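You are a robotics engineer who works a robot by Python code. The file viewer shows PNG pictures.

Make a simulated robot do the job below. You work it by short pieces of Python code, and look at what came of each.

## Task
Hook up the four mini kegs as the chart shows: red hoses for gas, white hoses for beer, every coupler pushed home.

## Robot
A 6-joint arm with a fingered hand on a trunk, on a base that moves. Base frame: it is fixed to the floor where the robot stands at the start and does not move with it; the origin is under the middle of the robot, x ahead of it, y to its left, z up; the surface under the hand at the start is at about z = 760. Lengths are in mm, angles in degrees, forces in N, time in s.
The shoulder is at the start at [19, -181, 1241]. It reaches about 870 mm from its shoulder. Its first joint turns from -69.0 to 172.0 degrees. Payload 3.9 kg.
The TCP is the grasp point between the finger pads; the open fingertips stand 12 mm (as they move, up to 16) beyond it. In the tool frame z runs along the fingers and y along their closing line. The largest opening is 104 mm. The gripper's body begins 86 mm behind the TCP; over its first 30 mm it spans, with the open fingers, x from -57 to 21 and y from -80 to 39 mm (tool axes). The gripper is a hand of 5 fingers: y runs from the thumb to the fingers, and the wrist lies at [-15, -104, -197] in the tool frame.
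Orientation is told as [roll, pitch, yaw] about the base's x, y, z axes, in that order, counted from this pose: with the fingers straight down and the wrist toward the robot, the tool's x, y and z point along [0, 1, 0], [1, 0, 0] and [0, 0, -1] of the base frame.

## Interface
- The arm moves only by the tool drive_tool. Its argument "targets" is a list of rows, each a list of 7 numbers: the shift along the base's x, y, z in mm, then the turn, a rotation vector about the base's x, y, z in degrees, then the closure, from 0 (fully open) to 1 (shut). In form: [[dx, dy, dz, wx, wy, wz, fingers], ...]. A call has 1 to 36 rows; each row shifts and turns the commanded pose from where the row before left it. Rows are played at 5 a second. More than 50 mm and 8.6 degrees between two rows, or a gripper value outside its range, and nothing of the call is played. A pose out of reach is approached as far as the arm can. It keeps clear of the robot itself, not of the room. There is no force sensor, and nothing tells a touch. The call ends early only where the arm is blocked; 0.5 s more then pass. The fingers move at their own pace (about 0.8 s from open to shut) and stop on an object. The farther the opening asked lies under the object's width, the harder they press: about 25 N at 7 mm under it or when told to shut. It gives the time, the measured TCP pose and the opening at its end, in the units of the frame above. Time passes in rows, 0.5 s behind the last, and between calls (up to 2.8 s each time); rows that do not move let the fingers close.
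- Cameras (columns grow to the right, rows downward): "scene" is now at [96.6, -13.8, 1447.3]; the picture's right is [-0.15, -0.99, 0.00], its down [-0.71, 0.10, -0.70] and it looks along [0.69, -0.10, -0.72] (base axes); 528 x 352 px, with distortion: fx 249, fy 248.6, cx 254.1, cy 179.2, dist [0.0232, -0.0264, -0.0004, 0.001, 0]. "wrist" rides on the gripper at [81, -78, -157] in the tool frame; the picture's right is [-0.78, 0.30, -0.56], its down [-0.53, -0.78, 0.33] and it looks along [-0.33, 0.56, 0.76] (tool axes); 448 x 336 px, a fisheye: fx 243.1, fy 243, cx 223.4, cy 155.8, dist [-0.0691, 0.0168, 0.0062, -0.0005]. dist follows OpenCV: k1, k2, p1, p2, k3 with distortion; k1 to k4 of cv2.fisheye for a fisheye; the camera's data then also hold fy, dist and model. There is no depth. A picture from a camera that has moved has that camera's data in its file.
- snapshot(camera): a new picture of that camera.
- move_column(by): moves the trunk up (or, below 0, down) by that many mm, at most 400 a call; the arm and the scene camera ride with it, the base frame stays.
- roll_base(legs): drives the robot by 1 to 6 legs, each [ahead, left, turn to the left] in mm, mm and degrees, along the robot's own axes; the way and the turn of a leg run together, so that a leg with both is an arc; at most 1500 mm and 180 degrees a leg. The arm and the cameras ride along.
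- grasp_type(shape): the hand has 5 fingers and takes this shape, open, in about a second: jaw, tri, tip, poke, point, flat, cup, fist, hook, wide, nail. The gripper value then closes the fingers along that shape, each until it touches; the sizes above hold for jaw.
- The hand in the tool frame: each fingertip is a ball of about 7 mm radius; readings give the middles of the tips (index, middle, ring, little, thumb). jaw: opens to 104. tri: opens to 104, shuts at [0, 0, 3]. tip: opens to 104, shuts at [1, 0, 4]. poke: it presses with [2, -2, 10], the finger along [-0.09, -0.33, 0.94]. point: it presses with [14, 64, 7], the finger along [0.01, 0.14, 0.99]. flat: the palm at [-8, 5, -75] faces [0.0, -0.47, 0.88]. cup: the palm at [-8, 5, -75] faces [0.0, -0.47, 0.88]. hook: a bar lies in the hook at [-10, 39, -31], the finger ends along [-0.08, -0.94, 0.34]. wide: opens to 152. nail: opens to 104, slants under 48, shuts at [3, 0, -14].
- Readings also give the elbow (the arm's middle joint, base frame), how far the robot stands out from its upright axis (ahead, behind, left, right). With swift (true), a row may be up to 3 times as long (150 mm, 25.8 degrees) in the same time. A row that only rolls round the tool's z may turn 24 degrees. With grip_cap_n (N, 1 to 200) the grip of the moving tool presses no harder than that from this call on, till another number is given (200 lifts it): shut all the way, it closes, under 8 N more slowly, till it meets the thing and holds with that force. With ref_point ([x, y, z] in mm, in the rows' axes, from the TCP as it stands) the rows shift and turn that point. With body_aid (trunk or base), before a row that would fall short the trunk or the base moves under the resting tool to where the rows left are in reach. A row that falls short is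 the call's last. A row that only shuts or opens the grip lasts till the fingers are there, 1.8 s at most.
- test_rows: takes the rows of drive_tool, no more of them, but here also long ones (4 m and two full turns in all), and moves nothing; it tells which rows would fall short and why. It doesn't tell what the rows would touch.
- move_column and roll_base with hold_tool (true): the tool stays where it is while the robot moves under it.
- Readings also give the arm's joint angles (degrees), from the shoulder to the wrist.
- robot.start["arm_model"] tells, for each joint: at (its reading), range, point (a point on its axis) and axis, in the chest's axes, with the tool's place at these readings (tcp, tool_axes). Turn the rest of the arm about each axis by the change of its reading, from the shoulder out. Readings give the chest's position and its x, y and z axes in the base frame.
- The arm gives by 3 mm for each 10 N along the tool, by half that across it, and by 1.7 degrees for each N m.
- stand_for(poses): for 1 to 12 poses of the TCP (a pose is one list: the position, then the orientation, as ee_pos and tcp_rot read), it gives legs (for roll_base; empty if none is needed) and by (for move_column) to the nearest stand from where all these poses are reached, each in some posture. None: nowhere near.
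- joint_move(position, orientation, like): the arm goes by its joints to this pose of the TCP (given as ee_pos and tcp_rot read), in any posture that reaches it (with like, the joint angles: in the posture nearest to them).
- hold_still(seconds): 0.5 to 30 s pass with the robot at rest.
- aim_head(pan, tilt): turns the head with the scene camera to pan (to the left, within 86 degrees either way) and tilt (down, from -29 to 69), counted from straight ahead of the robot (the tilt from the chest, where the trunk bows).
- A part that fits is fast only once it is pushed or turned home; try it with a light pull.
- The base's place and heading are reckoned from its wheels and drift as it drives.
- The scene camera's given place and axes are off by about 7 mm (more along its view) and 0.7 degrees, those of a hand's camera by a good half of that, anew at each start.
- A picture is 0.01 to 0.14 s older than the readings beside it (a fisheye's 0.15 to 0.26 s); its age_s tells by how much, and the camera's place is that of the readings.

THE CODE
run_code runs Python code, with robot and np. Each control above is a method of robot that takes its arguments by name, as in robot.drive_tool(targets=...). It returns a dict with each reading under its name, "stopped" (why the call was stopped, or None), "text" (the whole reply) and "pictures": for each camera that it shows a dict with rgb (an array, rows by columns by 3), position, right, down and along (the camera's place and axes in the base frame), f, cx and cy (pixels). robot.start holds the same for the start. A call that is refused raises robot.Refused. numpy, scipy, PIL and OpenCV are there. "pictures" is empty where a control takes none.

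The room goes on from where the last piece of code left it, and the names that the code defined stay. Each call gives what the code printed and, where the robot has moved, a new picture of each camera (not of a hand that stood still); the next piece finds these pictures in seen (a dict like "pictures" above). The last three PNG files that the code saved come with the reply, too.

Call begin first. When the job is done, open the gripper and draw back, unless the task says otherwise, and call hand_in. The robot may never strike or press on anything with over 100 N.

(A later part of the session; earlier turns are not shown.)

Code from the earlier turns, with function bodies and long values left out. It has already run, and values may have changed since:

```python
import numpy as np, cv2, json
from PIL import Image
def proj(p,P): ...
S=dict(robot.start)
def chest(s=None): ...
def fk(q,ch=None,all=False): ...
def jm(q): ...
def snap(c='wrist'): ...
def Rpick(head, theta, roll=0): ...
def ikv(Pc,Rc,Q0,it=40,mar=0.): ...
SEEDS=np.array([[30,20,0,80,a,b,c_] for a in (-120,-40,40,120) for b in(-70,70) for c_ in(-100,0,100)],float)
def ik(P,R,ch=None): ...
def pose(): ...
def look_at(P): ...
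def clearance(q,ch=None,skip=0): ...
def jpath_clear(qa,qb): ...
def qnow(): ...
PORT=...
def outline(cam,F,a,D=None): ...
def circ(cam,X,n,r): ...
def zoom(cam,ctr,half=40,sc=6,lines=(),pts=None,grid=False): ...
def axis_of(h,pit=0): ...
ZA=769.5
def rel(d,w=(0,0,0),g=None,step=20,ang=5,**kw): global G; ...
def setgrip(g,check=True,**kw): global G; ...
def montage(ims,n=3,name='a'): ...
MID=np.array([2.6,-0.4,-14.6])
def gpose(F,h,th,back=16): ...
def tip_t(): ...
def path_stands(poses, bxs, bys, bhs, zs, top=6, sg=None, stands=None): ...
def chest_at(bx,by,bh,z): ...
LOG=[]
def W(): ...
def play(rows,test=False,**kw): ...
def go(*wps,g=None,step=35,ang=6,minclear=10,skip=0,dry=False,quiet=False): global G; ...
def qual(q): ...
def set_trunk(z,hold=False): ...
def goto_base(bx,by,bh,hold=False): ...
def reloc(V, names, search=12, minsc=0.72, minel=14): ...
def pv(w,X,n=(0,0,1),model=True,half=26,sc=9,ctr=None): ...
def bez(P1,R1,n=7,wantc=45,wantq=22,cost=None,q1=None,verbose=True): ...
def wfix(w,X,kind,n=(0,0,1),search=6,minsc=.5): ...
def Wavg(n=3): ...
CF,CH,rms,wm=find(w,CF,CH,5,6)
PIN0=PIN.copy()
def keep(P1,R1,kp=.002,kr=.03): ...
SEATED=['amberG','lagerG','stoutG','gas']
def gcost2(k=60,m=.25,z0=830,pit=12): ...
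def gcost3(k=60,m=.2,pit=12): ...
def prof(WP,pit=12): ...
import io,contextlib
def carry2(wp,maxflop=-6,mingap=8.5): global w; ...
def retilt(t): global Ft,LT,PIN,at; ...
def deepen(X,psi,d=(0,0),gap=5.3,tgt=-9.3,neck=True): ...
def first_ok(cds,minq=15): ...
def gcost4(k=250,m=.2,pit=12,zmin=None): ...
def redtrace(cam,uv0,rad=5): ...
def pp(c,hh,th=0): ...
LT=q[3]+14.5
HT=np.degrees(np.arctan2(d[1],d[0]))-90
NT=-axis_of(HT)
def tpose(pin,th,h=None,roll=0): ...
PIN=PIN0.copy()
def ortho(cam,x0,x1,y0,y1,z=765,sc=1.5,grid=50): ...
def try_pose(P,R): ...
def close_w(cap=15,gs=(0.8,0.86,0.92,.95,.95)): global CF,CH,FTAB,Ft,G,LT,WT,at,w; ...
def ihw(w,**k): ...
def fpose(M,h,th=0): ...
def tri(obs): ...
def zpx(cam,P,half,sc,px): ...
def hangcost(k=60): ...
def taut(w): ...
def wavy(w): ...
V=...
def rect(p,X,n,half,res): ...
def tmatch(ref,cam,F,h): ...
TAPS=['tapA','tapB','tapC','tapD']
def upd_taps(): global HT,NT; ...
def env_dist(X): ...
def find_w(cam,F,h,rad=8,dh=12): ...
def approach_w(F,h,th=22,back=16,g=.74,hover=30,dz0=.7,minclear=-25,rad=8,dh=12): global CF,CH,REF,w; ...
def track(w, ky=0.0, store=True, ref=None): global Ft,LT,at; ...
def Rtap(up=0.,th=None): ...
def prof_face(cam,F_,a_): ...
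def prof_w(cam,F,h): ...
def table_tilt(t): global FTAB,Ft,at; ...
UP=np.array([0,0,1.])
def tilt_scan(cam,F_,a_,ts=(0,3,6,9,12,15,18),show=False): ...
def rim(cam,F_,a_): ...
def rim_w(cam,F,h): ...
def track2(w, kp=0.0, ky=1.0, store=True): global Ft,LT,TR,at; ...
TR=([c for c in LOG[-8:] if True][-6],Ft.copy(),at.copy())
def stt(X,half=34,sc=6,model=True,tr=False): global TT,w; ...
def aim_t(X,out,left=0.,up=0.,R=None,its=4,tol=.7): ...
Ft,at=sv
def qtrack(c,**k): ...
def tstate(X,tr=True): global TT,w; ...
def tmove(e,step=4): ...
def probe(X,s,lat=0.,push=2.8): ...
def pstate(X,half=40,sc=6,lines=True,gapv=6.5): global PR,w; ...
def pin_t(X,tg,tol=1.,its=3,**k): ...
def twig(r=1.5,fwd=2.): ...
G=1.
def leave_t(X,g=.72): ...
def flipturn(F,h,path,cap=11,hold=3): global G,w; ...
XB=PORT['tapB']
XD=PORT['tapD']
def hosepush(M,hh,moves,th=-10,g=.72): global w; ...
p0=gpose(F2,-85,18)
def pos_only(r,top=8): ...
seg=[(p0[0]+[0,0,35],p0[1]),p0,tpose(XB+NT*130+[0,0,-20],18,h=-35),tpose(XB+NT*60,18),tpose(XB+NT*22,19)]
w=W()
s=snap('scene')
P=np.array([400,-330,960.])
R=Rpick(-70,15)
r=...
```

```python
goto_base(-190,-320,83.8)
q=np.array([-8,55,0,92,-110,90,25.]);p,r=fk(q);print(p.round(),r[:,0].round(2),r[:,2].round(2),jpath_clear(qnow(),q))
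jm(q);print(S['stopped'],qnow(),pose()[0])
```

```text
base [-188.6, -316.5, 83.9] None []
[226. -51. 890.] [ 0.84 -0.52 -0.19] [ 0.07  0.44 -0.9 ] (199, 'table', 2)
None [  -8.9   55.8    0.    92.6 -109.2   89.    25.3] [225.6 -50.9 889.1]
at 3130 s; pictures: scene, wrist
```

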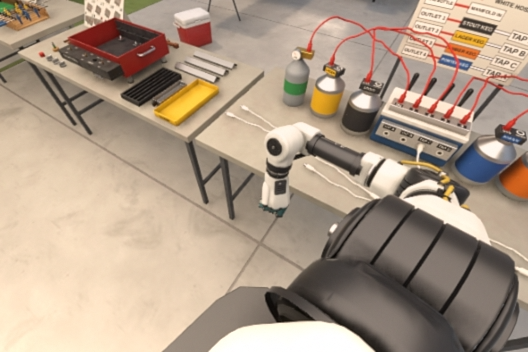

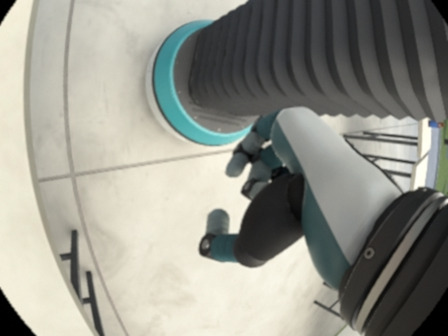

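```python
SG=1
def best_q(P,R,stn):
    c,C=chest_at(*stn);sd=SEEDS[np.sign(SEEDS[:,5])==SG]
    if SG>0: sd=np.vstack([sd,[-25,58,0,75,-110,85,20],[-25,64,0,75,-138,87,-10]])
    n=len(sd);Q,e=ikv(np.tile(C.T@(P-c),(n,1)),np.tile(C.T@R,(n,1,1)),sd.copy());ok=(e<1)&(np.sign(Q[:,5])==SG)
    if SG>0: ok&=Q[:,4]<0
    if not ok.any(): return -99,None
    ql=qual(Q[ok]);return ql.max(),Q[ok][ql.argmax()]
print(clearance(qnow(),chest_at(150,-335,83.9,1340)))
goto_base(150,-335,83.9);print(pose()[0]);look_at([720,-280,800])
cands=[(np.array([690,-230,830.]),Rpick(0,25)),(np.array([690,-300,850.]),Rpick(10,28)),(np.array([680,-380,840.]),Rpick(15,25)),(np.array([720,-280,820.]),Rpick(-15,28))]
for p in cands:
    r=try_pose(*p);print(round(r[0]),None if r[1] is None else (r[1].round(),clearance(r[1],chest())))
```

```text
(126, 'table', 3)
base [148.8, -337.8, 83.8] None []
[561.6 -70.4 890.3]
11 (array([ -15.,   50.,    0.,   88., -155.,  109.,   -0.]), (73, 'table', 2))
21 (array([ -38.,   64.,    0.,  102., -147.,   97.,   12.]), (60, 'c_tapC', 3))
12 (array([ -58.,   74.,    0.,  106., -144.,   80.,   22.]), (69, 'c_tapC', 2))
16 (array([ -17.,   54.,    0.,   78., -146.,  104.,   10.]), (53, 'c_tapC', 3))
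at 3136 s; pictures: scene, wrist
```

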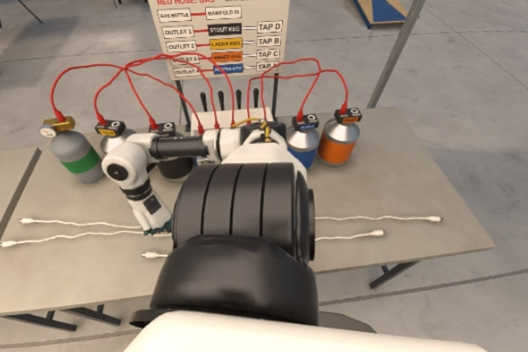

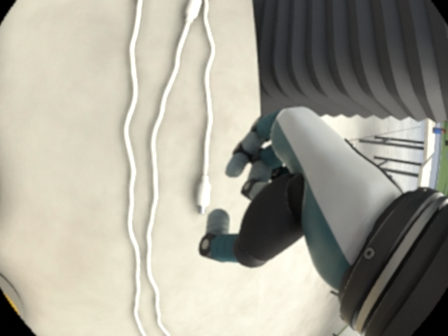

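```python
for p in (tpose(XB+NT*22,19),tpose(XD+NT*22,19)):
    r=try_pose(*p);print(round(r[0]),None if r[1] is None else (r[1].round(),fk(r[1],None,True)[2].round().tolist()))
V=[]
for p in [(np.array([680,-250,830.]),Rpick(-5,22)),(np.array([690,-300,850.]),Rpick(10,28)),(np.array([725,-270,815.]),Rpick(-10,24))]:
    r=try_pose(*p);print(round(r[0]))
    go(*bez(*p,n=3,q1=r[1],cost=keep(*p),verbose=False,wantq=15),quiet=True);V.append(W())
montage([zoom(v,proj(v,PORT['tapB'])[0],60,5,[circ(v,PORT['tap'+k],NT,11.5) for k in 'ABCD']) for v in V],3)
```

```text
Traceback (most recent call last):
  File "code531", line 2, in <module>
    r=try_pose(*p);print(round(r[0]),None if r[1] is None else (r[1].round(),fk(r[1],None,True)[2].round().tolist()))
                                                                             ^^^^^^^^^^^^^^^^^^^^^^^^^^^
AttributeError: 'list' object has no attribute 'round'. Did you mean: 'count'?
at 3136 s; pictures: none, as the robot has not moved
```

```python
for p in (tpose(XB+NT*22,19),tpose(XD+NT*22,19)):
    r=try_pose(*p);print(round(r[0]),None if r[1] is None else (r[1].round(),np.round(fk(r[1],None,True)[2]).tolist()))
V=[]
for p in [(np.array([680,-250,830.]),Rpick(-5,22)),(np.array([690,-300,850.]),Rpick(10,28)),(np.array([725,-270,815.]),Rpick(-10,24))]:
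    r=try_pose(*p);print(round(r[0]))
    go(*bez(*p,n=3,q1=r[1],cost=keep(*p),verbose=False,wantq=15),quiet=True);V.append(W())
montage([zoom(v,proj(v,PORT['tapB'])[0],60,5,[circ(v,PORT['tap'+k],NT,11.5) for k in 'ABCD']) for v in V],3)
```

```text
21 (array([ -25.,   64.,    0.,   73., -138.,   87.,  -13.]), [[265.0, -343.0, 1343.0], [334.0, -350.0, 1343.0], [627.0, -416.0, 1200.0], [684.0, -356.0, 1142.0], [700.0, -190.0, 1007.0], [717.0, -221.0, 965.0]])
7 (array([ -63.,   80.,    0.,   75., -117.,   57.,   -2.]), [[265.0, -343.0, 1343.0], [334.0, -350.0, 1343.0], [655.0, -420.0, 1290.0], [710.0, -394.0, 1209.0], [712.0, -321.0, 1007.0], [729.0, -353.0, 965.0]])
12
bez clear 73.0 qual 12.0
21
bez clear 59.0 qual 13.0
18
bez clear 48.0 qual 18.0
at 3143 s; pictures: scene, wrist, a.png
```

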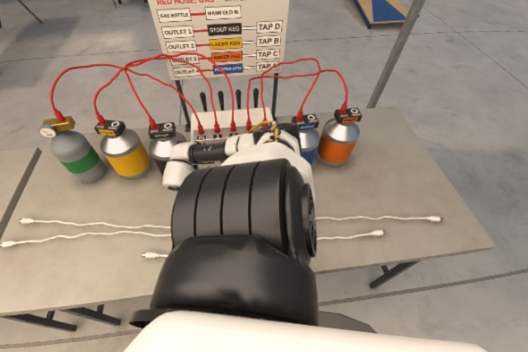

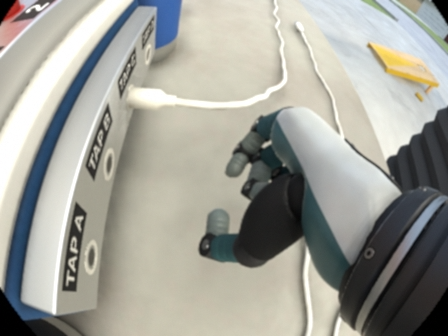

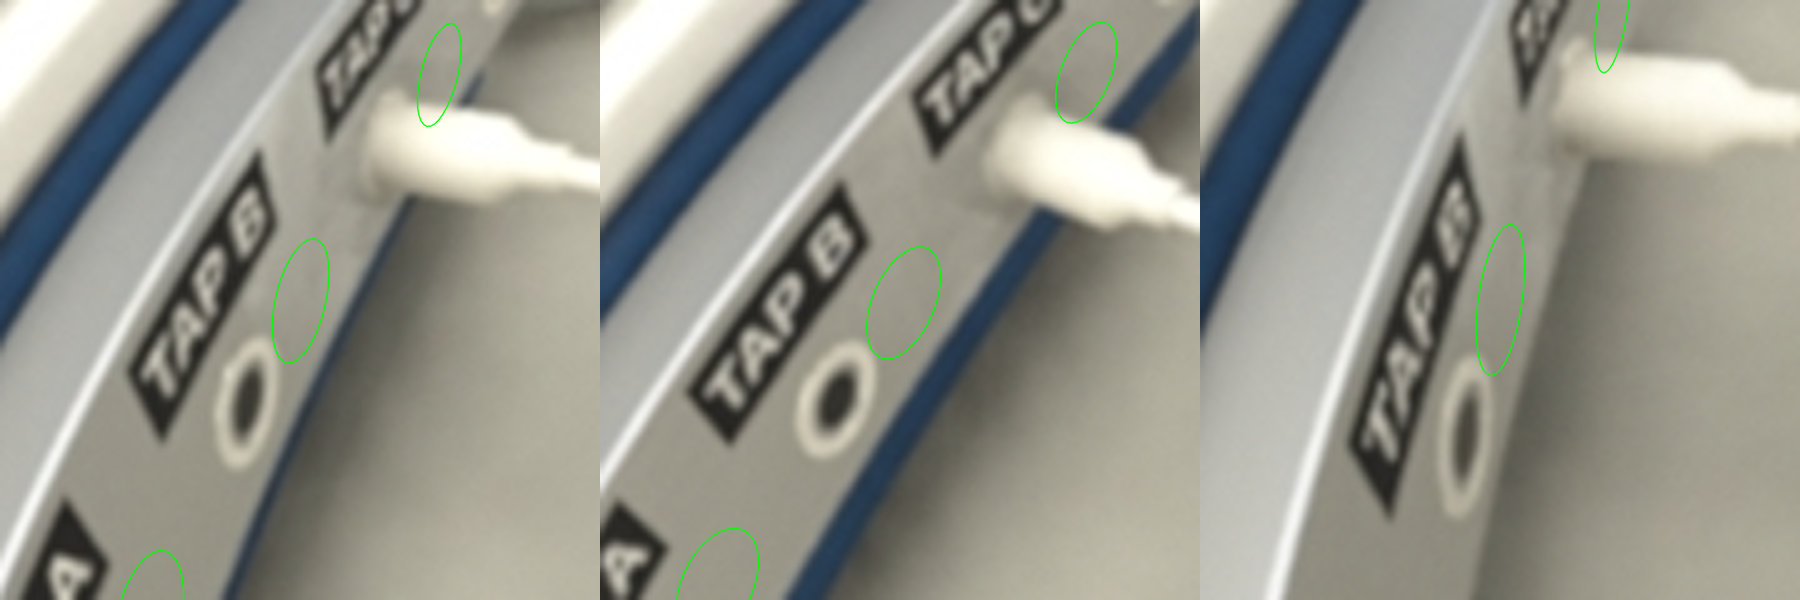

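```python
p=(np.array([640,-310,800.]),Rpick(5,30));r=try_pose(*p);print(round(r[0]))
if r[0]>10: go(*bez(*p,n=3,q1=r[1],cost=keep(*p),verbose=False,wantq=15,wantc=30),quiet=True);V.append(W())
for k in PORT: PORT[k]=PORT[k]+[-2,19,0]
reloc(V,['tapA','tapB','tapD'],search=10,minsc=.6);reloc(V,['tapA','tapB','tapD'],search=4,minsc=.6);upd_taps();print(HT,[PORT[k].round(1) for k in TAPS])
XB=PORT['tapB'];XD=PORT['tapD']
F=np.array([626,-337,ZA]);Pg,Rg=gpose(F,-85,18);p=(Pg+[0,15,45],Rg);r=try_pose(*p);print(round(r[0]))
WP=bez(*p,n=6,q1=r[1],cost=keep(*p),wantq=15)
```

```text
5
reloc [-1.56  4.8   1.11  1.49] n 7 rms 0.47 ['tapA', 'tapB', 'tapD']
reloc [ 0.37 -0.08 -0.52  0.15] n 8 rms 0.5 ['tapA', 'tapB', 'tapD']
6.858864229077639 [array([ 799.1, -196.5,  842.4]), array([ 807. , -262.3,  842.6]), array([ 814.9, -328.1,  842.7]), array([ 822.8, -393.7,  843. ])]
28
bez clear 40.0 qual 16.0
   [ 689. -281.  807.] x [ 0.85 -0.35  0.39] z [ 0.36 -0.14 -0.92] [-18, 54, 0, 76, -138, 104, 14] 52.0 [16.]
   [ 667. -291.  805.] x [ 0.77 -0.53  0.37] z [ 0.31 -0.2  -0.93] [-19, 54, 0, 74, -130, 103, 22] 50.0 [17.]
   [ 653. -298.  804.] x [ 0.65 -0.67  0.36] z [ 0.26 -0.24 -0.93] [-20, 54, 0, 72, -121, 101, 30] 49.0 [19.]
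   [ 642. -303.  803.] x [ 0.5  -0.8   0.34] z [ 0.2  -0.28 -0.94] [-22, 55, 0, 69, -111, 98, 37] 48.0 [22.]
   [ 633. -305.  801.] x [ 0.31 -0.89  0.32] z [ 0.12 -0.3  -0.95] [-24, 56, 0, 65, -101, 94, 43] 46.0 [26.]
   [ 622. -306.  797.] x [ 0.09 -0.95  0.31] z [ 0.02 -0.31 -0.95] [-27, 56, 0, 62, -90, 89, 49] 40.0 [28.]
at 3143 s; pictures: none, as the robot has not moved
```

```python
go(*WP,quiet=True);w=W()
F,h,sc=find_w(w,F,-85,14,12)
ims,ok=approach_w(F,h,th=18,rad=4,dh=6,minclear=-5);print(ok)
if ok:
    pre=w;ims.append(close_w(14));FT0=FTAB;print(rim_w(pre,CF,CH),rim(WT,*FT0))
montage(ims,4)
```

```text
find_w [ 623.3 -330.3  769.5] -82.7 0.95 -> [ 624.4 -330.2  769.5] -84.7 0.26 0.74
  find_w [ 623.5 -330.   769.5] -82.0 0.92 -> [ 624.7 -330.1  769.5] -83.8 0.27 0.65
  match [ 624.6 -330.4  769.5] -85.3 0.98
  match [ 622.2 -330.7  769.5] -87.0 0.97
  rest [-1.8 -0.7 -0.5]
  rest [-0.7 -1.1 -0.3]
True
  closed [19.   0.8 -9.3] yaw -1.7 pitch 18.2 0.98 L 31.3 [[4.4, 11.4, -13.5], [2.9, -14.2, -15.9]] 11.2
(16.0, 0.13, 4.0) (13.8, 0.12, 4.3)
at 3156 s; pictures: scene, wrist, a.png
```

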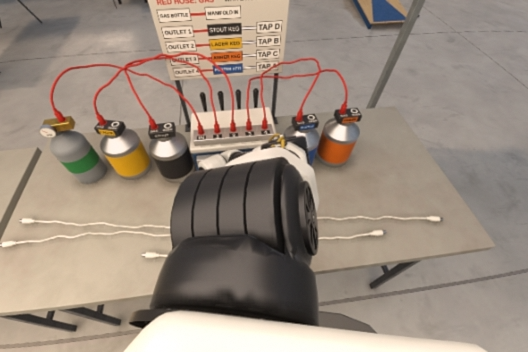

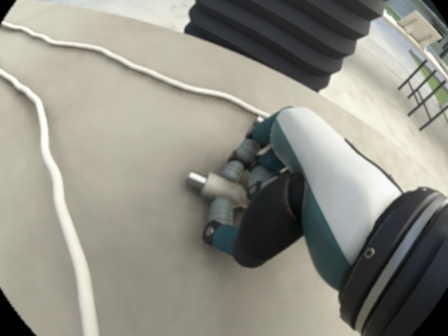

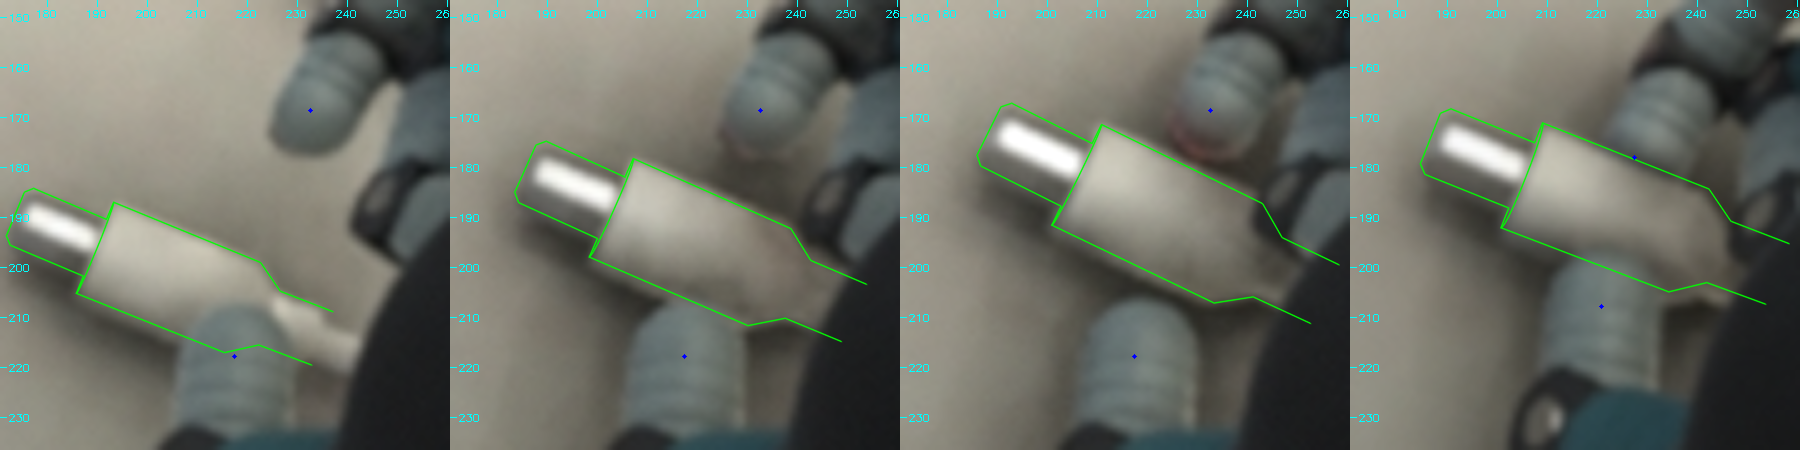

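```python
TRT=TR
def est(w,store=True,tilt=None,verbose=True,dz=0.):
    global Ft,at,LT,TR
    TR=TRT;sv=(Ft,at)
    with contextlib.redirect_stdout(io.StringIO()) as f: track2(w)
    sc=float(f.getvalue().split('score')[1][:5]);F_,a_=Ft,at;g=rim(w,F_,a_)[1];t=3.6+(g-.2)*37 if tilt is None else tilt
    Fw=w['P']+w['R']@F_;aw=w['R']@a_;uvF=proj(w,Fw)[0];uvT=proj(w,Fw+aw*10)[0]
    c=w['R'].T@(w['position']-w['P']);pin=np.array([3.3,-1.,-14.9+dz])
    l=(F_-c)/np.linalg.norm(F_-c);e=a_-l*(a_@l);e/=np.linalg.norm(e);a2=e*np.cos(np.radians(t))-l*np.sin(np.radians(t))
    n=np.cross(a2,[0,1,0]);n/=np.linalg.norm(n);F2=F_-l*((F_-pin)@n)/(l@n)
    if verbose: print('   est score %.2f gap %.2f tilt %.1f'%(sc,g,t),'tip',(F2+a2*14.5).round(1),'pitch %.1f yaw %.1f'%(np.degrees(np.arcsin(a2[2])),np.degrees(np.arctan2(a2[1],a2[0]))),'axis y at pinch %.1f'%((F2+a2*((pin-F2)@a2))[1]))
    if store and sc>.8: Ft,at=F2,a2;LT=np.linalg.norm(tip_t()-PIN)
    else: Ft,at=sv
    return F2,a2,sc
XC0=np.array([816.,-352.1,842.1]);N0=-axis_of(5.22);B0=np.array([N0,np.cross(UP,-N0),UP])
for i,c in enumerate(LOG):
    if i>975 and i<1010:
        pn=B0@(c['P']+c['R']@PIN0-XC0)
        if 25<pn[0]<40 and abs(c['tips'][0][1])<14:
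            F2,a2,sc=est(c,store=False,verbose=False);print(i,(B0@(c['P']+c['R']@(F2+a2*14.5)-XC0)).round(1),sc)
Ft,at=FT0
rel([0,0,15],step=8);ims=[]
for M,hh in [((648,-300,795),-65),((685,-280,812),-40),((722,-268,830),-15),((748,-266,842),5)]:
    R=Rpick(hh,18);go((np.array(M,float)-R@PIN0,R),step=9,ang=4,minclear=0,quiet=True);w=W();print(hh,S['finger_gap'],S['fingertips'][0],S['fingertips'][4]);ims.append(zoom(w,(210,185),36,6,(),None,True))
    if S['finger_gap']<9.5: break
montage(ims,4)
```

```text
976 [2.3 1.9 1.9] 1.0
977 [4.6 0.9 2.4] 1.0
978 [0.7 1.1 2.7] 1.0
979 [-0.   1.3  3.5] 0.99
980 [0.9 1.9 3.3] 0.99
981 [-0.   2.4  3.4] 0.99
982 [0.4 2.5 2.9] 0.96
983 [0.6 2.1 2.7] 0.99
986 [2.6 0.3 2.5] 1.0
987 [2.9 1.7 0.7] 1.0
988 [1.4 0.6 2.7] 1.0
989 [3.6 0.9 1.8] 0.99
990 [-0.9  2.1  3.4] 0.98
991 [4.6 2.2 1.1] 0.99
992 [ 2.9 -0.5  1.5] 0.99
993 [ 2.7 -0.4  2.3] 0.99
994 [2.1 0.8 0. ] 0.99
995 [ 2.5 -0.3  1. ] 0.99
996 [-1.4 -0.4  0.5] 0.99
997 [-2.   0.9 -0.3] 0.96
998 [-2.2 -0.1 -0.9] 0.91
999 [-1.5 -0.3 -0.6] 0.8
-65 10.9 [4.4, 11.4, -13.5] [2.9, -14.2, -15.9]
-40 10.9 [4.4, 11.4, -13.5] [2.9, -14.2, -15.9]
-15 10.9 [2.8, 12.5, -13.8] [2.9, -14.2, -15.9]
5 10.9 [2.8, 12.5, -13.8] [2.9, -14.2, -15.9]
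at 3166 s; pictures: scene, wrist, a.png
```

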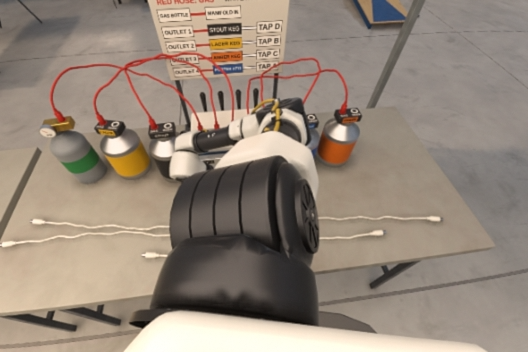

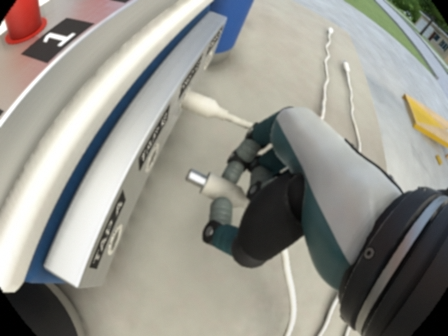

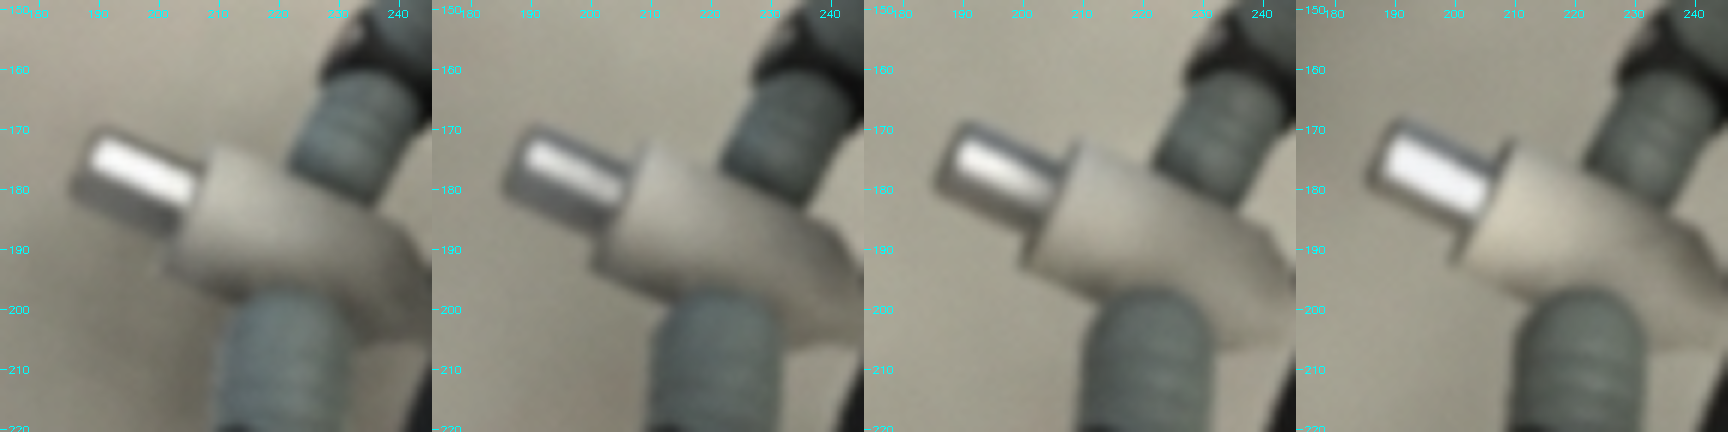

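```python
X=XB;w=Wavg(3);est(w);w2=wfix(w,X,'t',NT);DX=w2['P']-w['P'];im0=cv2.resize(pv(w2,X,NT,half=40,sc=6,ctr=(185,175)),(408,408))
R=Rtap(up=1);print('hand heading',np.degrees(np.arctan2(R[1,0],R[0,0])).round(1))
go((X-DX+NT*14-R@tip_t(),R),step=7,ang=3,minclear=5);w=Wavg(3);est(w);w2=wfix(w,X,'t',NT)
im1=zoom(w2,(195,180),34,6,list(outline(w2,w2['P']+w['R']@Ft,w['R']@at))+[circ(w2,X,NT,11.5)],None,True)
montage([im0,im1],2)
```

```text
est score 0.97 gap 0.18 tilt 2.9 tip [32.4  1.  -5.6] pitch 17.7 yaw 3.2 axis y at pinch -0.7
   wrist ring [152.2 157.4] 0.72 [0.3 0.  0. ]
hand heading 9.9
go 3 {'ok': True, 'margin': 22, 'clear': (15, 'c_tapC', 3), 'dq': 2, 'q': [-25, 63, 0, 80, -142, 90, -12]}
   est score 0.98 gap 0.19 tilt 3.2 tip [32.4  0.9 -5.8] pitch 17.3 yaw 3.2 axis y at pinch -0.7
   wrist ring [168.7 170.5] 0.31 [ 0.3 -3.8  1.7]
at 3168 s; pictures: scene, wrist, a.png
```

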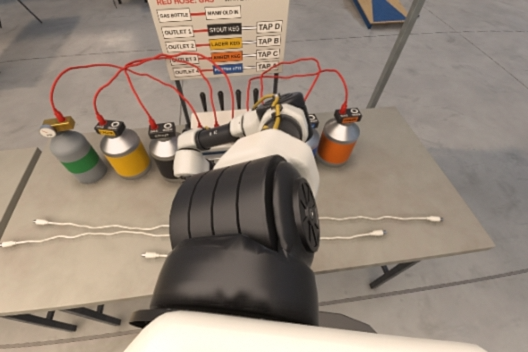

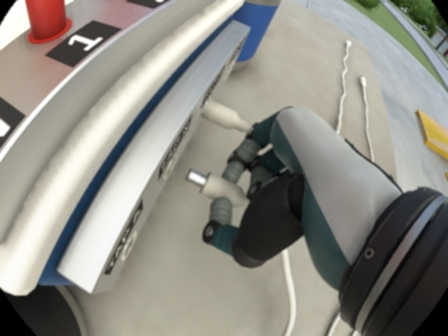

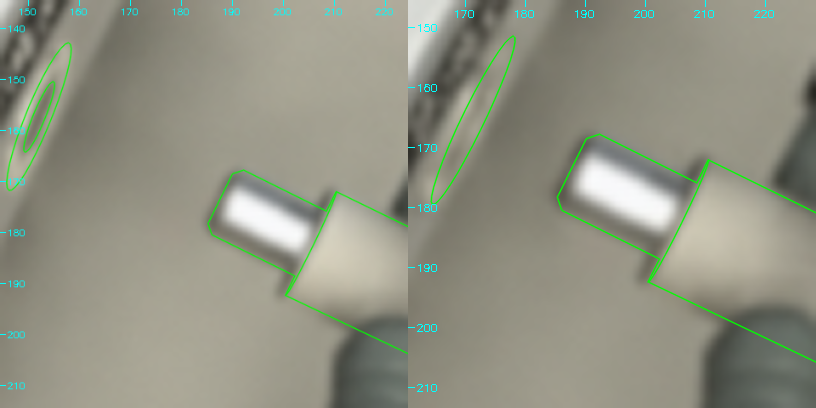

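```python
TR=(w,Ft.copy(),at.copy());ims=[]
for s_ in (0,-1.6,1.6,-3):
    ok,im=probe(X,s_);ims.append(im)
    if ok or S['finger_gap']<9.6: break
montage(ims,4)
```

```text
probe s=0.0 from [3.5 0.2 0.1] 0.24 to [-2.3  0.2  0.8] 0.13 score 0.98 gap 10.8 IN?
at 3173 s; pictures: scene, wrist, a.png
```

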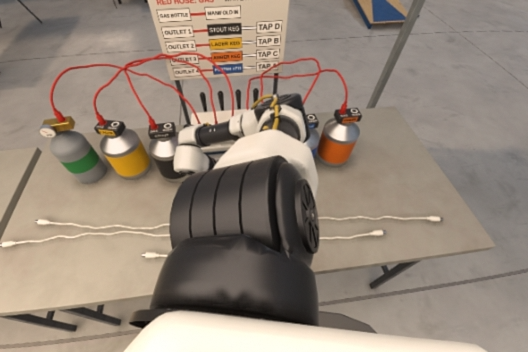

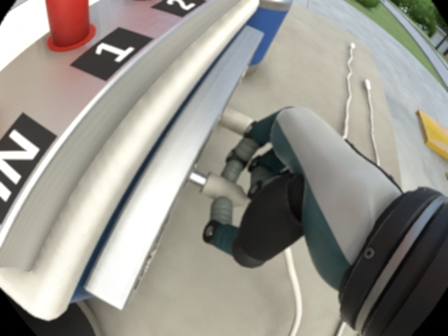

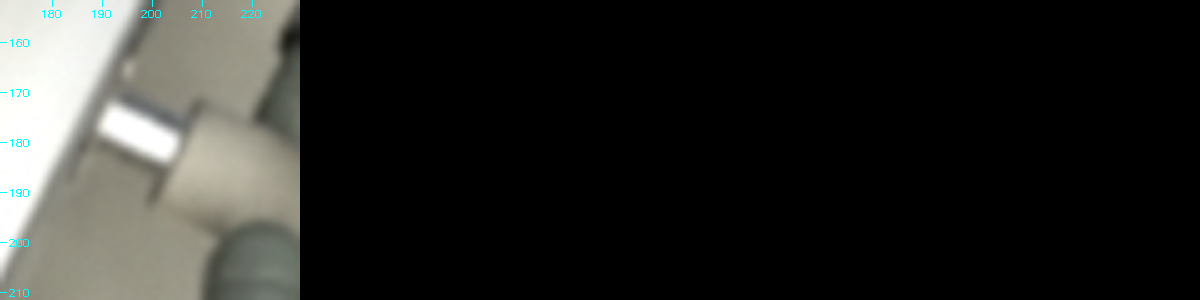

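```python
def deepen_t(X,n=5,tgt=-8.5):
    ims=[]
    for i in range(n):
        pn=np.array([NT,np.cross(UP,-NT),UP])@(pose()[0]+DX+pose()[1]@np.array([3.3,-.7,-14.9])-X)
        tmove([-2.5,-pn[1]*.6,-pn[2]*.6],step=3);ims.append(stt(X,model=False,sc=5))
        if TT[0]<tgt: break
    return ims
ims=deepen_t(X);montage(ims,5)
```

```text
tip out,left,up [-4.4 -0.   0.1] | pinch [26.1 -0.4 -0.9] gap 10.8 [3.6, 11.7, -12.9] [2.9, -14.2, -15.9]
tip out,left,up [-6.5 -0.5  0.3] | pinch [24.  -0.8 -0.6] gap 10.8 [3.6, 11.7, -12.9] [1.9, -14.1, -16.5]
tip out,left,up [-7.2 -0.1 -0.3] | pinch [23.2 -0.4 -1.2] gap 10.8 [3.7, 12.1, -13.8] [1.9, -14.1, -16.5]
tip out,left,up [-9.7 -0.3  0.5] | pinch [20.8 -0.6 -0.4] gap 10.8 [3.5, 11.9, -13.3] [1.9, -14.1, -16.5]
at 3177 s; pictures: scene, wrist, a.png
```

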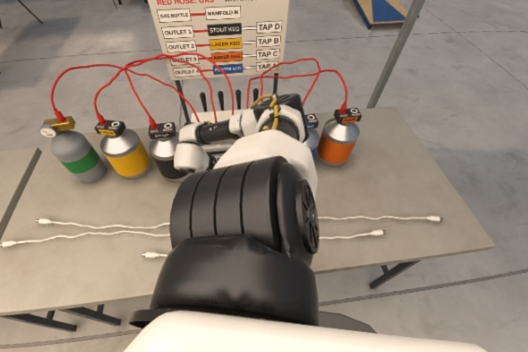

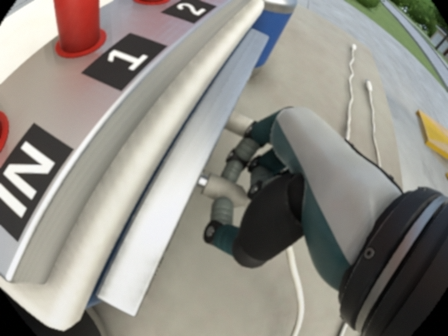

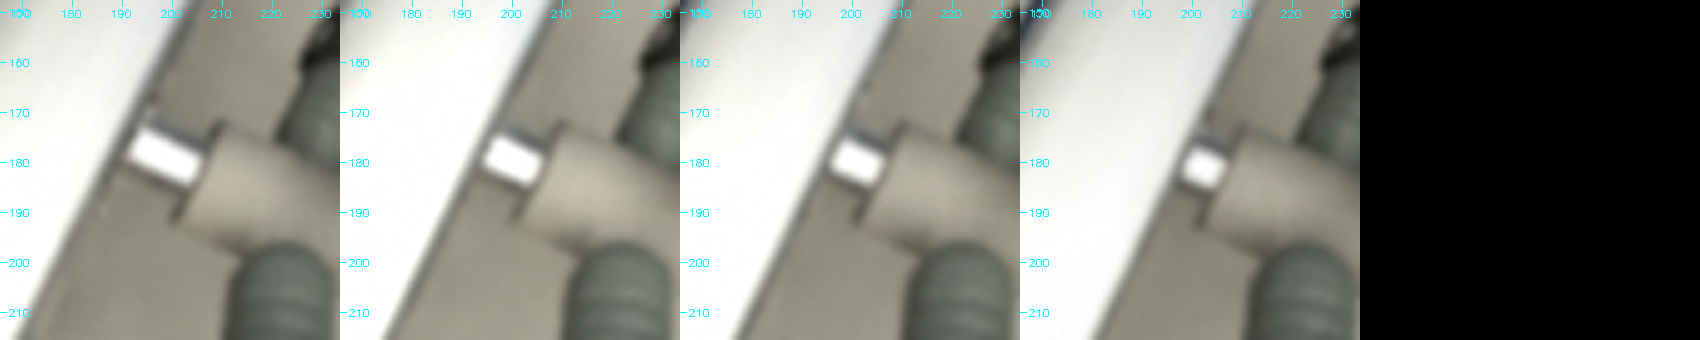

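```python
tmove([3,0,0]);setgrip(.75)
P,R=pose();go(tpose(P+R@PIN0+NT*18,20),step=7,ang=3,minclear=-15,quiet=True)
ims=[pin_t(X,(38.5,0,-.5),gapv=6)]
montage(ims,1)
```

```text
pinch out,left,up [38.8  0.6  1.4] gap 26.2 [2.6, 20.2, -14.7] [1.9, -20.5, -15.6]
pinch out,left,up [38.4 -0.4 -1.3] gap 26.2 [2.6, 20.2, -14.7] [1.9, -20.5, -15.6]
at 3181 s; pictures: scene, wrist, a.png
```

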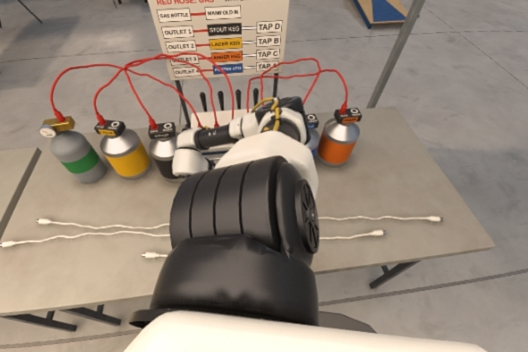

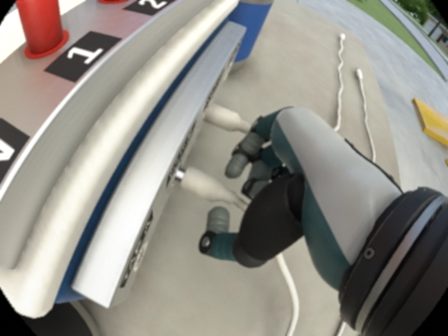

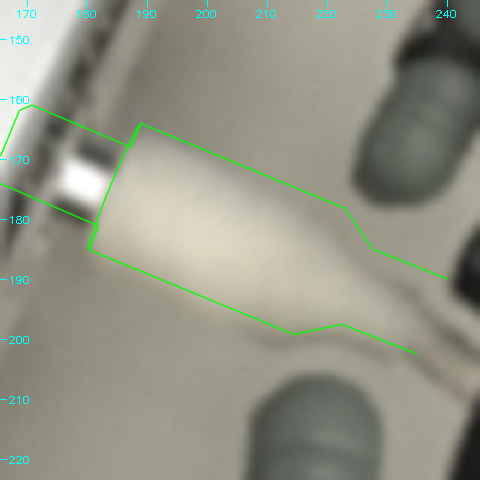

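```python
def home_t(X,first=11):
    global G
    play([[0,0,0,0,0,0,g] for g in (0.8,0.88,0.95,1,1)],grip_cap_n=13);G=1.
    ims=[pstate(X)]
    tmove([-first,-PR[1]*.7,-PR[2]*.7+1.],step=4);ims.append(pstate(X,gapv=0))
    for i in range(3):
        if PR[0]<29.8 or S['finger_gap']>12.5: break
        tmove([0,-PR[1]*.8,(-PR[2]+.3)*.8]);twig(1.5,2.);ims.append(pstate(X,gapv=0))
    return ims
tmove([0,1.2,0]);ims=home_t(X);montage([cv2.resize(i,(380,380)) for i in ims],5)
```

```text
pinch out,left,up [38.6  0.1 -1.6] gap 8.5 [4.3, 11.6, -13.5] [3.6, -12.9, -15.6]
pinch out,left,up [30.4  0.7  0.4] gap 8.5 [4.0, 11.4, -13.5] [1.3, -12.4, -14.6]
pinch out,left,up [30.   0.1  0.3] gap 8.6 [2.4, 10.4, -13.6] [1.7, -12.7, -15.3]
pinch out,left,up [31.5 -0.2 -0.3] gap 8.6 [3.8, 11.1, -13.9] [1.7, -12.7, -15.3]
pinch out,left,up [28.7 -0.9 -0.5] gap 8.9 [3.8, 11.1, -13.9] [0.1, -12.3, -15.8]
at 3195 s; pictures: scene, wrist, a.png
```

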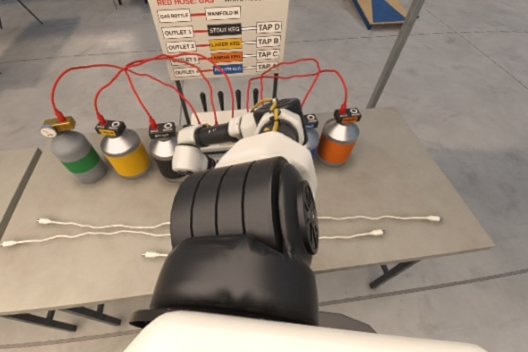

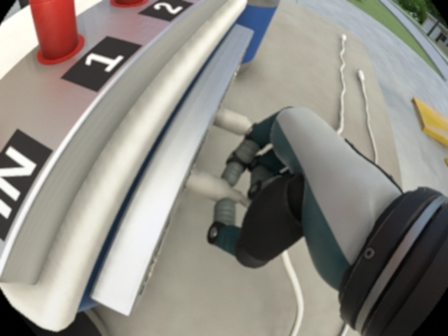

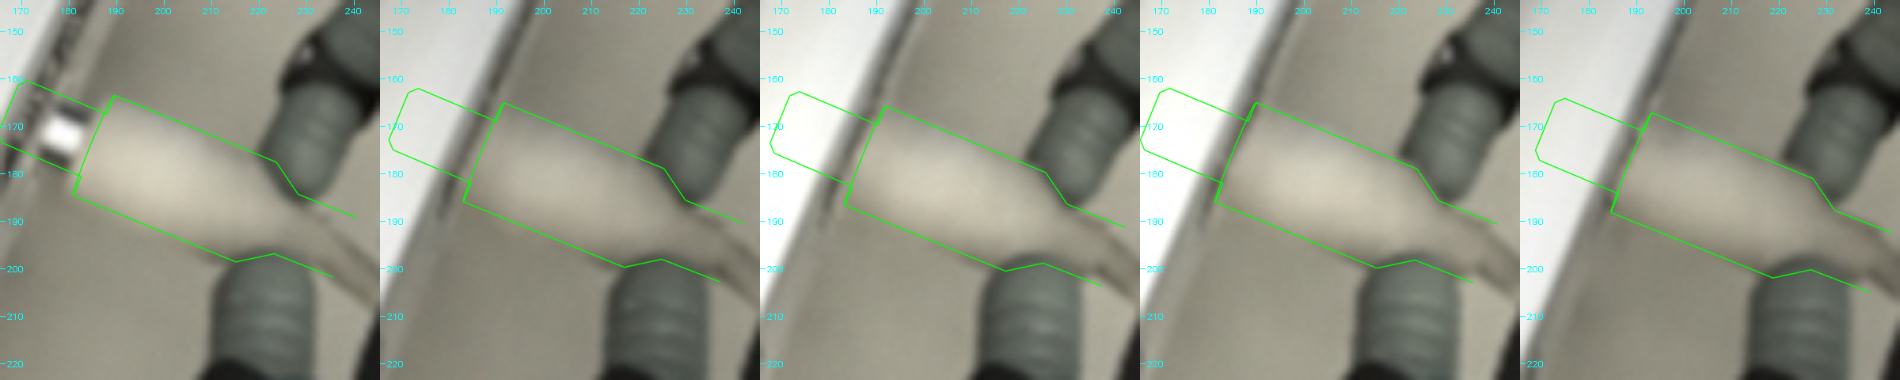

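```python
tmove([4,0,0]);im=leave_t(X);SEATED.append('tapB')
p=(np.array([560,-250,830.]),Rpick(-85,15));r=try_pose(*p);print(round(r[0]))
for M in [(530,-360,769),(485,-360,769),(555,-200,769),(600,-200,769)]:
    R=Rpick(-88,12);print(M,try_pose(np.array(M)-R@MID,R))
go(*bez(*p,n=6,q1=r[1],cost=keep(*p),wantq=15,verbose=False),quiet=True);w=W()
montage([im],1);Image.fromarray(ortho(w,420,750,-500,-100,z=768,sc=2.6)).save('b.png')
```

```text
28
(530, -360, 769) (np.float64(27.9744878679996), array([-43.02551213,  50.31303434,   0.        ,  75.99179195,
       -86.80953118,  69.72992002,  50.18229008]))
(485, -360, 769) (np.float64(26.376194601693342), array([-44.6238054 ,  47.17541473,   0.        ,  83.0772975 ,
       -92.01100685,  67.91324107,  56.62821635]))
(555, -200, 769) (np.float64(30.584229268734248), array([  -9.32925932,   41.92200585,    0.        ,   58.85744542,
       -104.58281627,   89.41577073,   54.81000829]))
(600, -200, 769) (np.float64(28.012049553020567), array([  -3.94204997,   43.73931108,    0.        ,   48.01204955,
       -105.37234096,   91.52730443,   47.11405426]))
bez clear 34.0 qual 14.0
at 3204 s; pictures: scene, wrist, a.png, b.png
```

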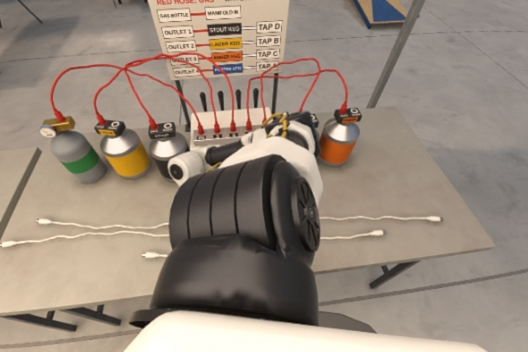

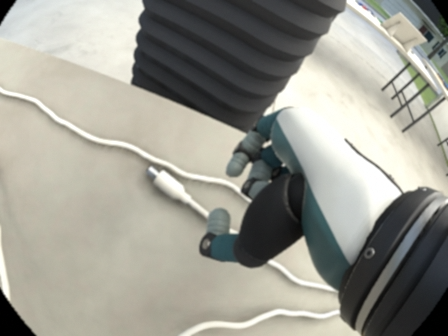

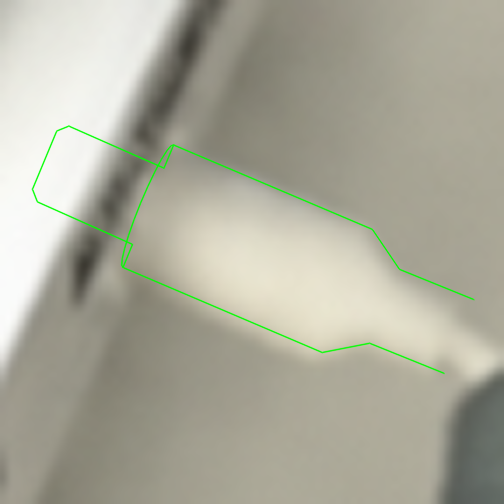

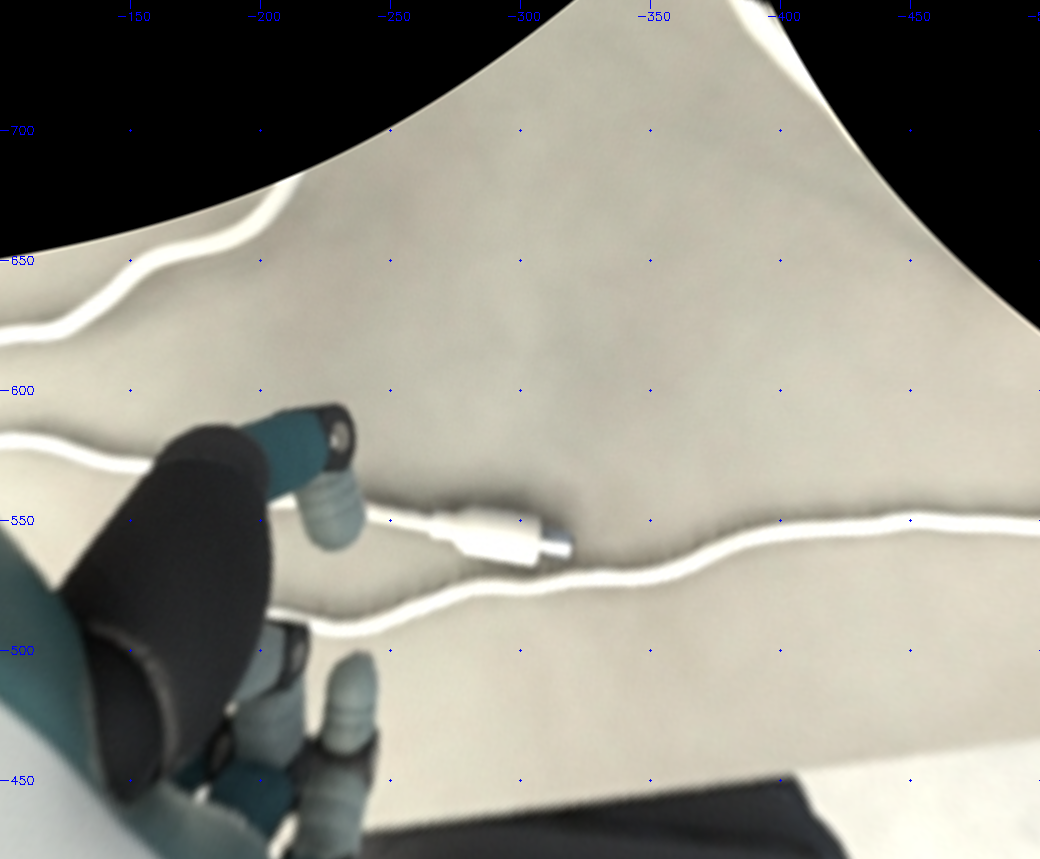

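```python
R=Rpick(-85,-6);print(try_pose(np.array([533,-368,769])-R@MID,R),try_pose(np.array([478,-368,769])-R@MID,R))
im=hosepush((533,-368),-85,[((-55,0),0)],th=-6)
p=(np.array([545,-265,810.]),Rpick(-95,16));r=try_pose(*p);go(*bez(*p,n=3,q1=r[1],cost=keep(*p),wantq=15,verbose=False,wantc=30),quiet=True);w=W()
F,h,sc=find_w(w,np.array([541,-306,ZA]),-97,8,12)
Image.fromarray(ortho(w,420,750,-500,-100,z=768,sc=2.6)).save('b.png')
p0=gpose(F,h,18);XD=PORT['tapD']
seg=[(p0[0]+[0,0,35],p0[1]),p0,tpose(XD+NT*150+[0,10,-25],18,h=-45),tpose(XD+NT*60,18),tpose(XD+NT*22,19)]
r=pos_only(path_stands(seg,[130,160,190],[-550,-500,-450,-400],[78,84,90],[1300,1340],top=0,sg=1))
```

```text
(np.float64(16.098401160727192), array([-54.90159884,  52.07872688,   0.        ,  78.67625868,
       -68.35542916,  54.47831817,  24.21585803])) (np.float64(14.65245351350422), array([-56.34754649,  48.12559575,   0.        ,  86.73556205,
       -76.97800435,  50.81708093,  32.17427168]))
bez clear 28.0 qual 7.0
Traceback (most recent call last):
  File "code542", line 2, in <module>
    im=hosepush((533,-368),-85,[((-55,0),0)],th=-6)
  File "code522", line 8, in hosepush
    d=np.array(moves[-1][0],float);rel(np.r_[-d/np.linalg.norm(d)*5,0]);rel([0,0,40],step=12);w=W()
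                                                                        ~~~^^^^^^^^^^^^^^^^^^
  File "code28", line 18, in rel
    return play([list(d/n)+list(w/n)+[G]]*n,**kw)
  File "code103", line 11, in play
    assert not bad,bad
           ^^^^^^^
AssertionError: ['out of reach, approached as far as the arm can: row 4 (row 4: joint 1 at its end (1 is at the shoulder); short by 4.0 mm and 0.0 degrees)']
at 3213 s; pictures: scene, wrist
```

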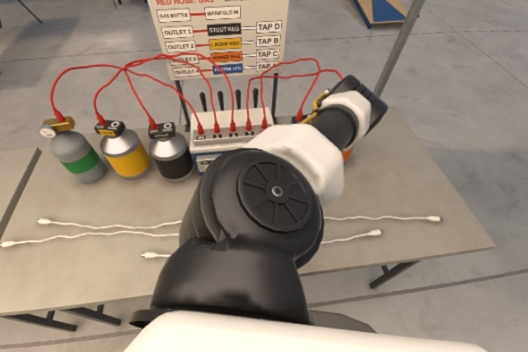

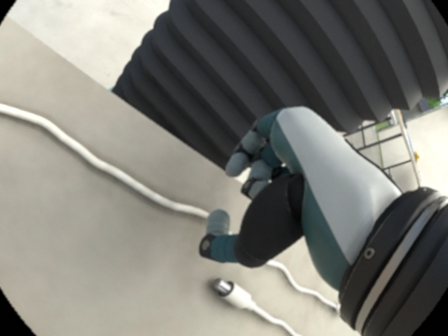

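```python
print(qnow(),pose()[0])
p=(np.array([545,-265,810.]),Rpick(-95,16));r=try_pose(*p);go(*bez(*p,n=4,q1=r[1],cost=keep(*p),wantq=15,verbose=False,wantc=30),quiet=True);w=W()
F,h,sc=find_w(w,np.array([541,-306,ZA]),-97,8,12)
Image.fromarray(ortho(w,420,750,-500,-100,z=768,sc=2.6)).save('b.png')
p0=gpose(F,h,18);XD=PORT['tapD']
seg=[(p0[0]+[0,0,35],p0[1]),p0,tpose(XD+NT*150+[0,10,-25],18,h=-45),tpose(XD+NT*60,18),tpose(XD+NT*22,19)]
r=pos_only(path_stands(seg,[130,160,190],[-550,-500,-450,-400],[78,84,90],[1300,1340],top=0,sg=1))
```

```text
[-66.6  58.7   0.   94.6 -65.5  42.4  31. ] [ 482.5 -364.   790.8]
bez clear 35.0 qual 4.0
  find_w [ 541.1 -305.3  769.5] -99.0 0.96 -> [ 542.2 -305.   769.5] -100.1 0.27 0.79
(19, (160, -500, 90, 1340), [-8, 45, 0, 60, -96, 88, 74], [-27, 66, 0, 70, -134, 86, -12])
(19, (190, -500, 90, 1340), [-10, 43, 0, 66, -97, 87, 79], [-29, 66, 0, 77, -134, 88, -6])
(19, (130, -500, 90, 1340), [-6, 46, 0, 54, -96, 90, 69], [-23, 65, 0, 63, -135, 84, -17])
(18, (160, -450, 84, 1340), [-10, 43, 0, 65, -99, 90, 74], [-26, 65, 0, 74, -138, 86, -13])
(18, (190, -450, 84, 1340), [-12, 42, 0, 71, -100, 89, 78], [-29, 65, 0, 80, -138, 89, -8])
(18, (130, -450, 84, 1340), [-7, 45, 0, 59, -99, 92, 69], [-23, 65, 0, 67, -139, 84, -19])
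(16, (160, -400, 78, 1340), [-11, 42, 0, 69, -103, 92, 72], [-26, 65, 0, 77, -142, 86, -16])
(16, (130, -400, 78, 1340), [-8, 44, 0, 63, -102, 94, 67], [-22, 64, 0, 70, -143, 84, -22])
at 3215 s; pictures: scene, wrist, b.png
```

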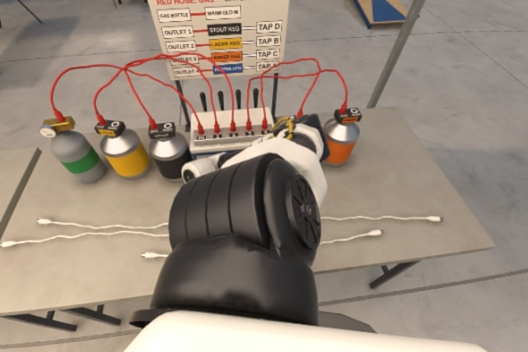

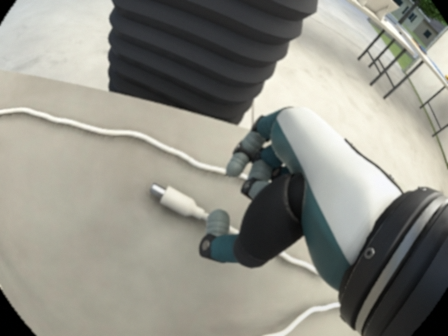

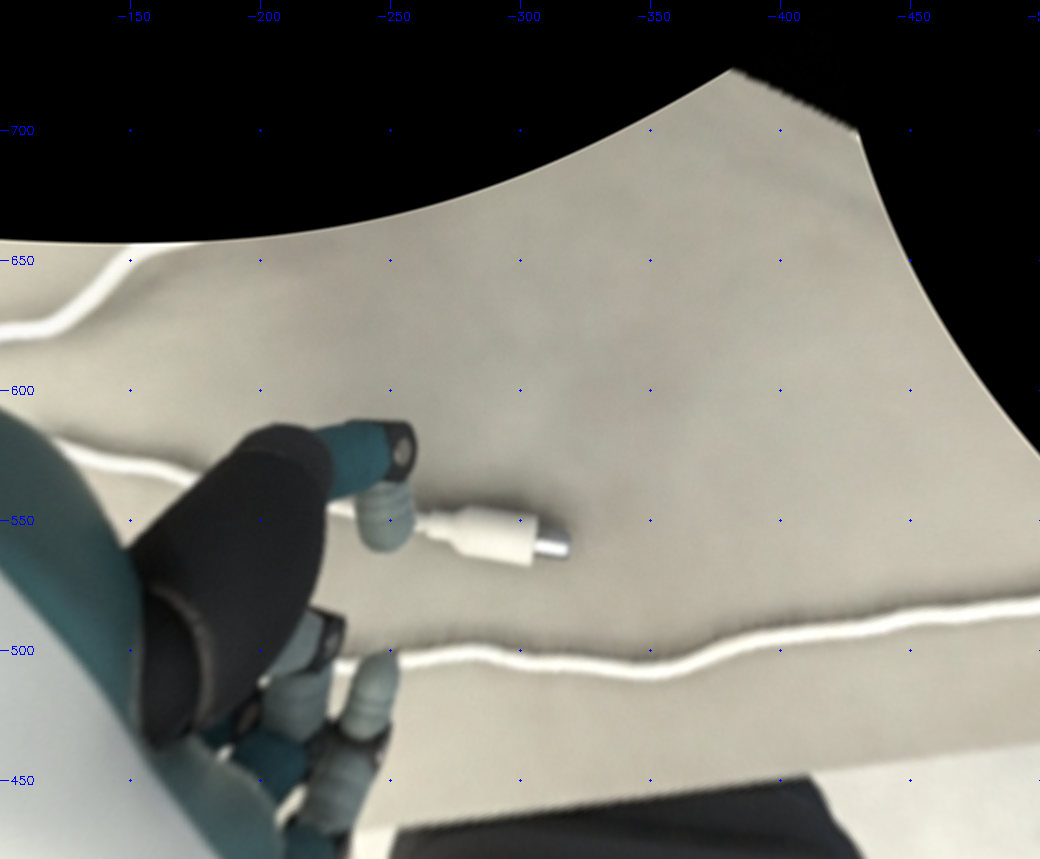

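```python
rel([10,0,20]);goto_base(160,-463,83.8);V=[]
for p in [(np.array([690,-380,850.]),Rpick(-5,22)),(np.array([680,-430,860.]),Rpick(10,28)),(np.array([730,-400,850.]),Rpick(-5,24))]:
    r=try_pose(*p);print(round(r[0]))
    go(*bez(*p,n=4,q1=r[1],cost=keep(*p),verbose=False,wantq=15),quiet=True);V.append(W())
reloc(V,['tapA','tapD'],search=10,minsc=.6);upd_taps();print(HT,[PORT[k].round(1) for k in TAPS])
montage([zoom(v,proj(v,PORT['tapD'])[0]+[-10,20],50,6,[circ(v,PORT['tap'+k],NT,11.5) for k in 'ABCD']+[l for k in 'BC' for l in outline(v,PORT['tap'+k],-NT)]) for v in V],3)
```

```text
base [158.1, -464.2, 83.9] None []
12
bez clear 50.0 qual 12.0
20
bez clear 60.0 qual 13.0
19
bez clear 26.0 qual 18.0
reloc [ 0.55  3.28 -1.69  0.  ] n 3 rms 0.55 ['tapD']
6.858864229077639 [array([ 799.7, -193.2,  840.7]), array([ 807.6, -259. ,  840.9]), array([ 815.5, -324.8,  841. ]), array([ 823.4, -390.4,  841.3])]
at 3228 s; pictures: scene, wrist, a.png
```

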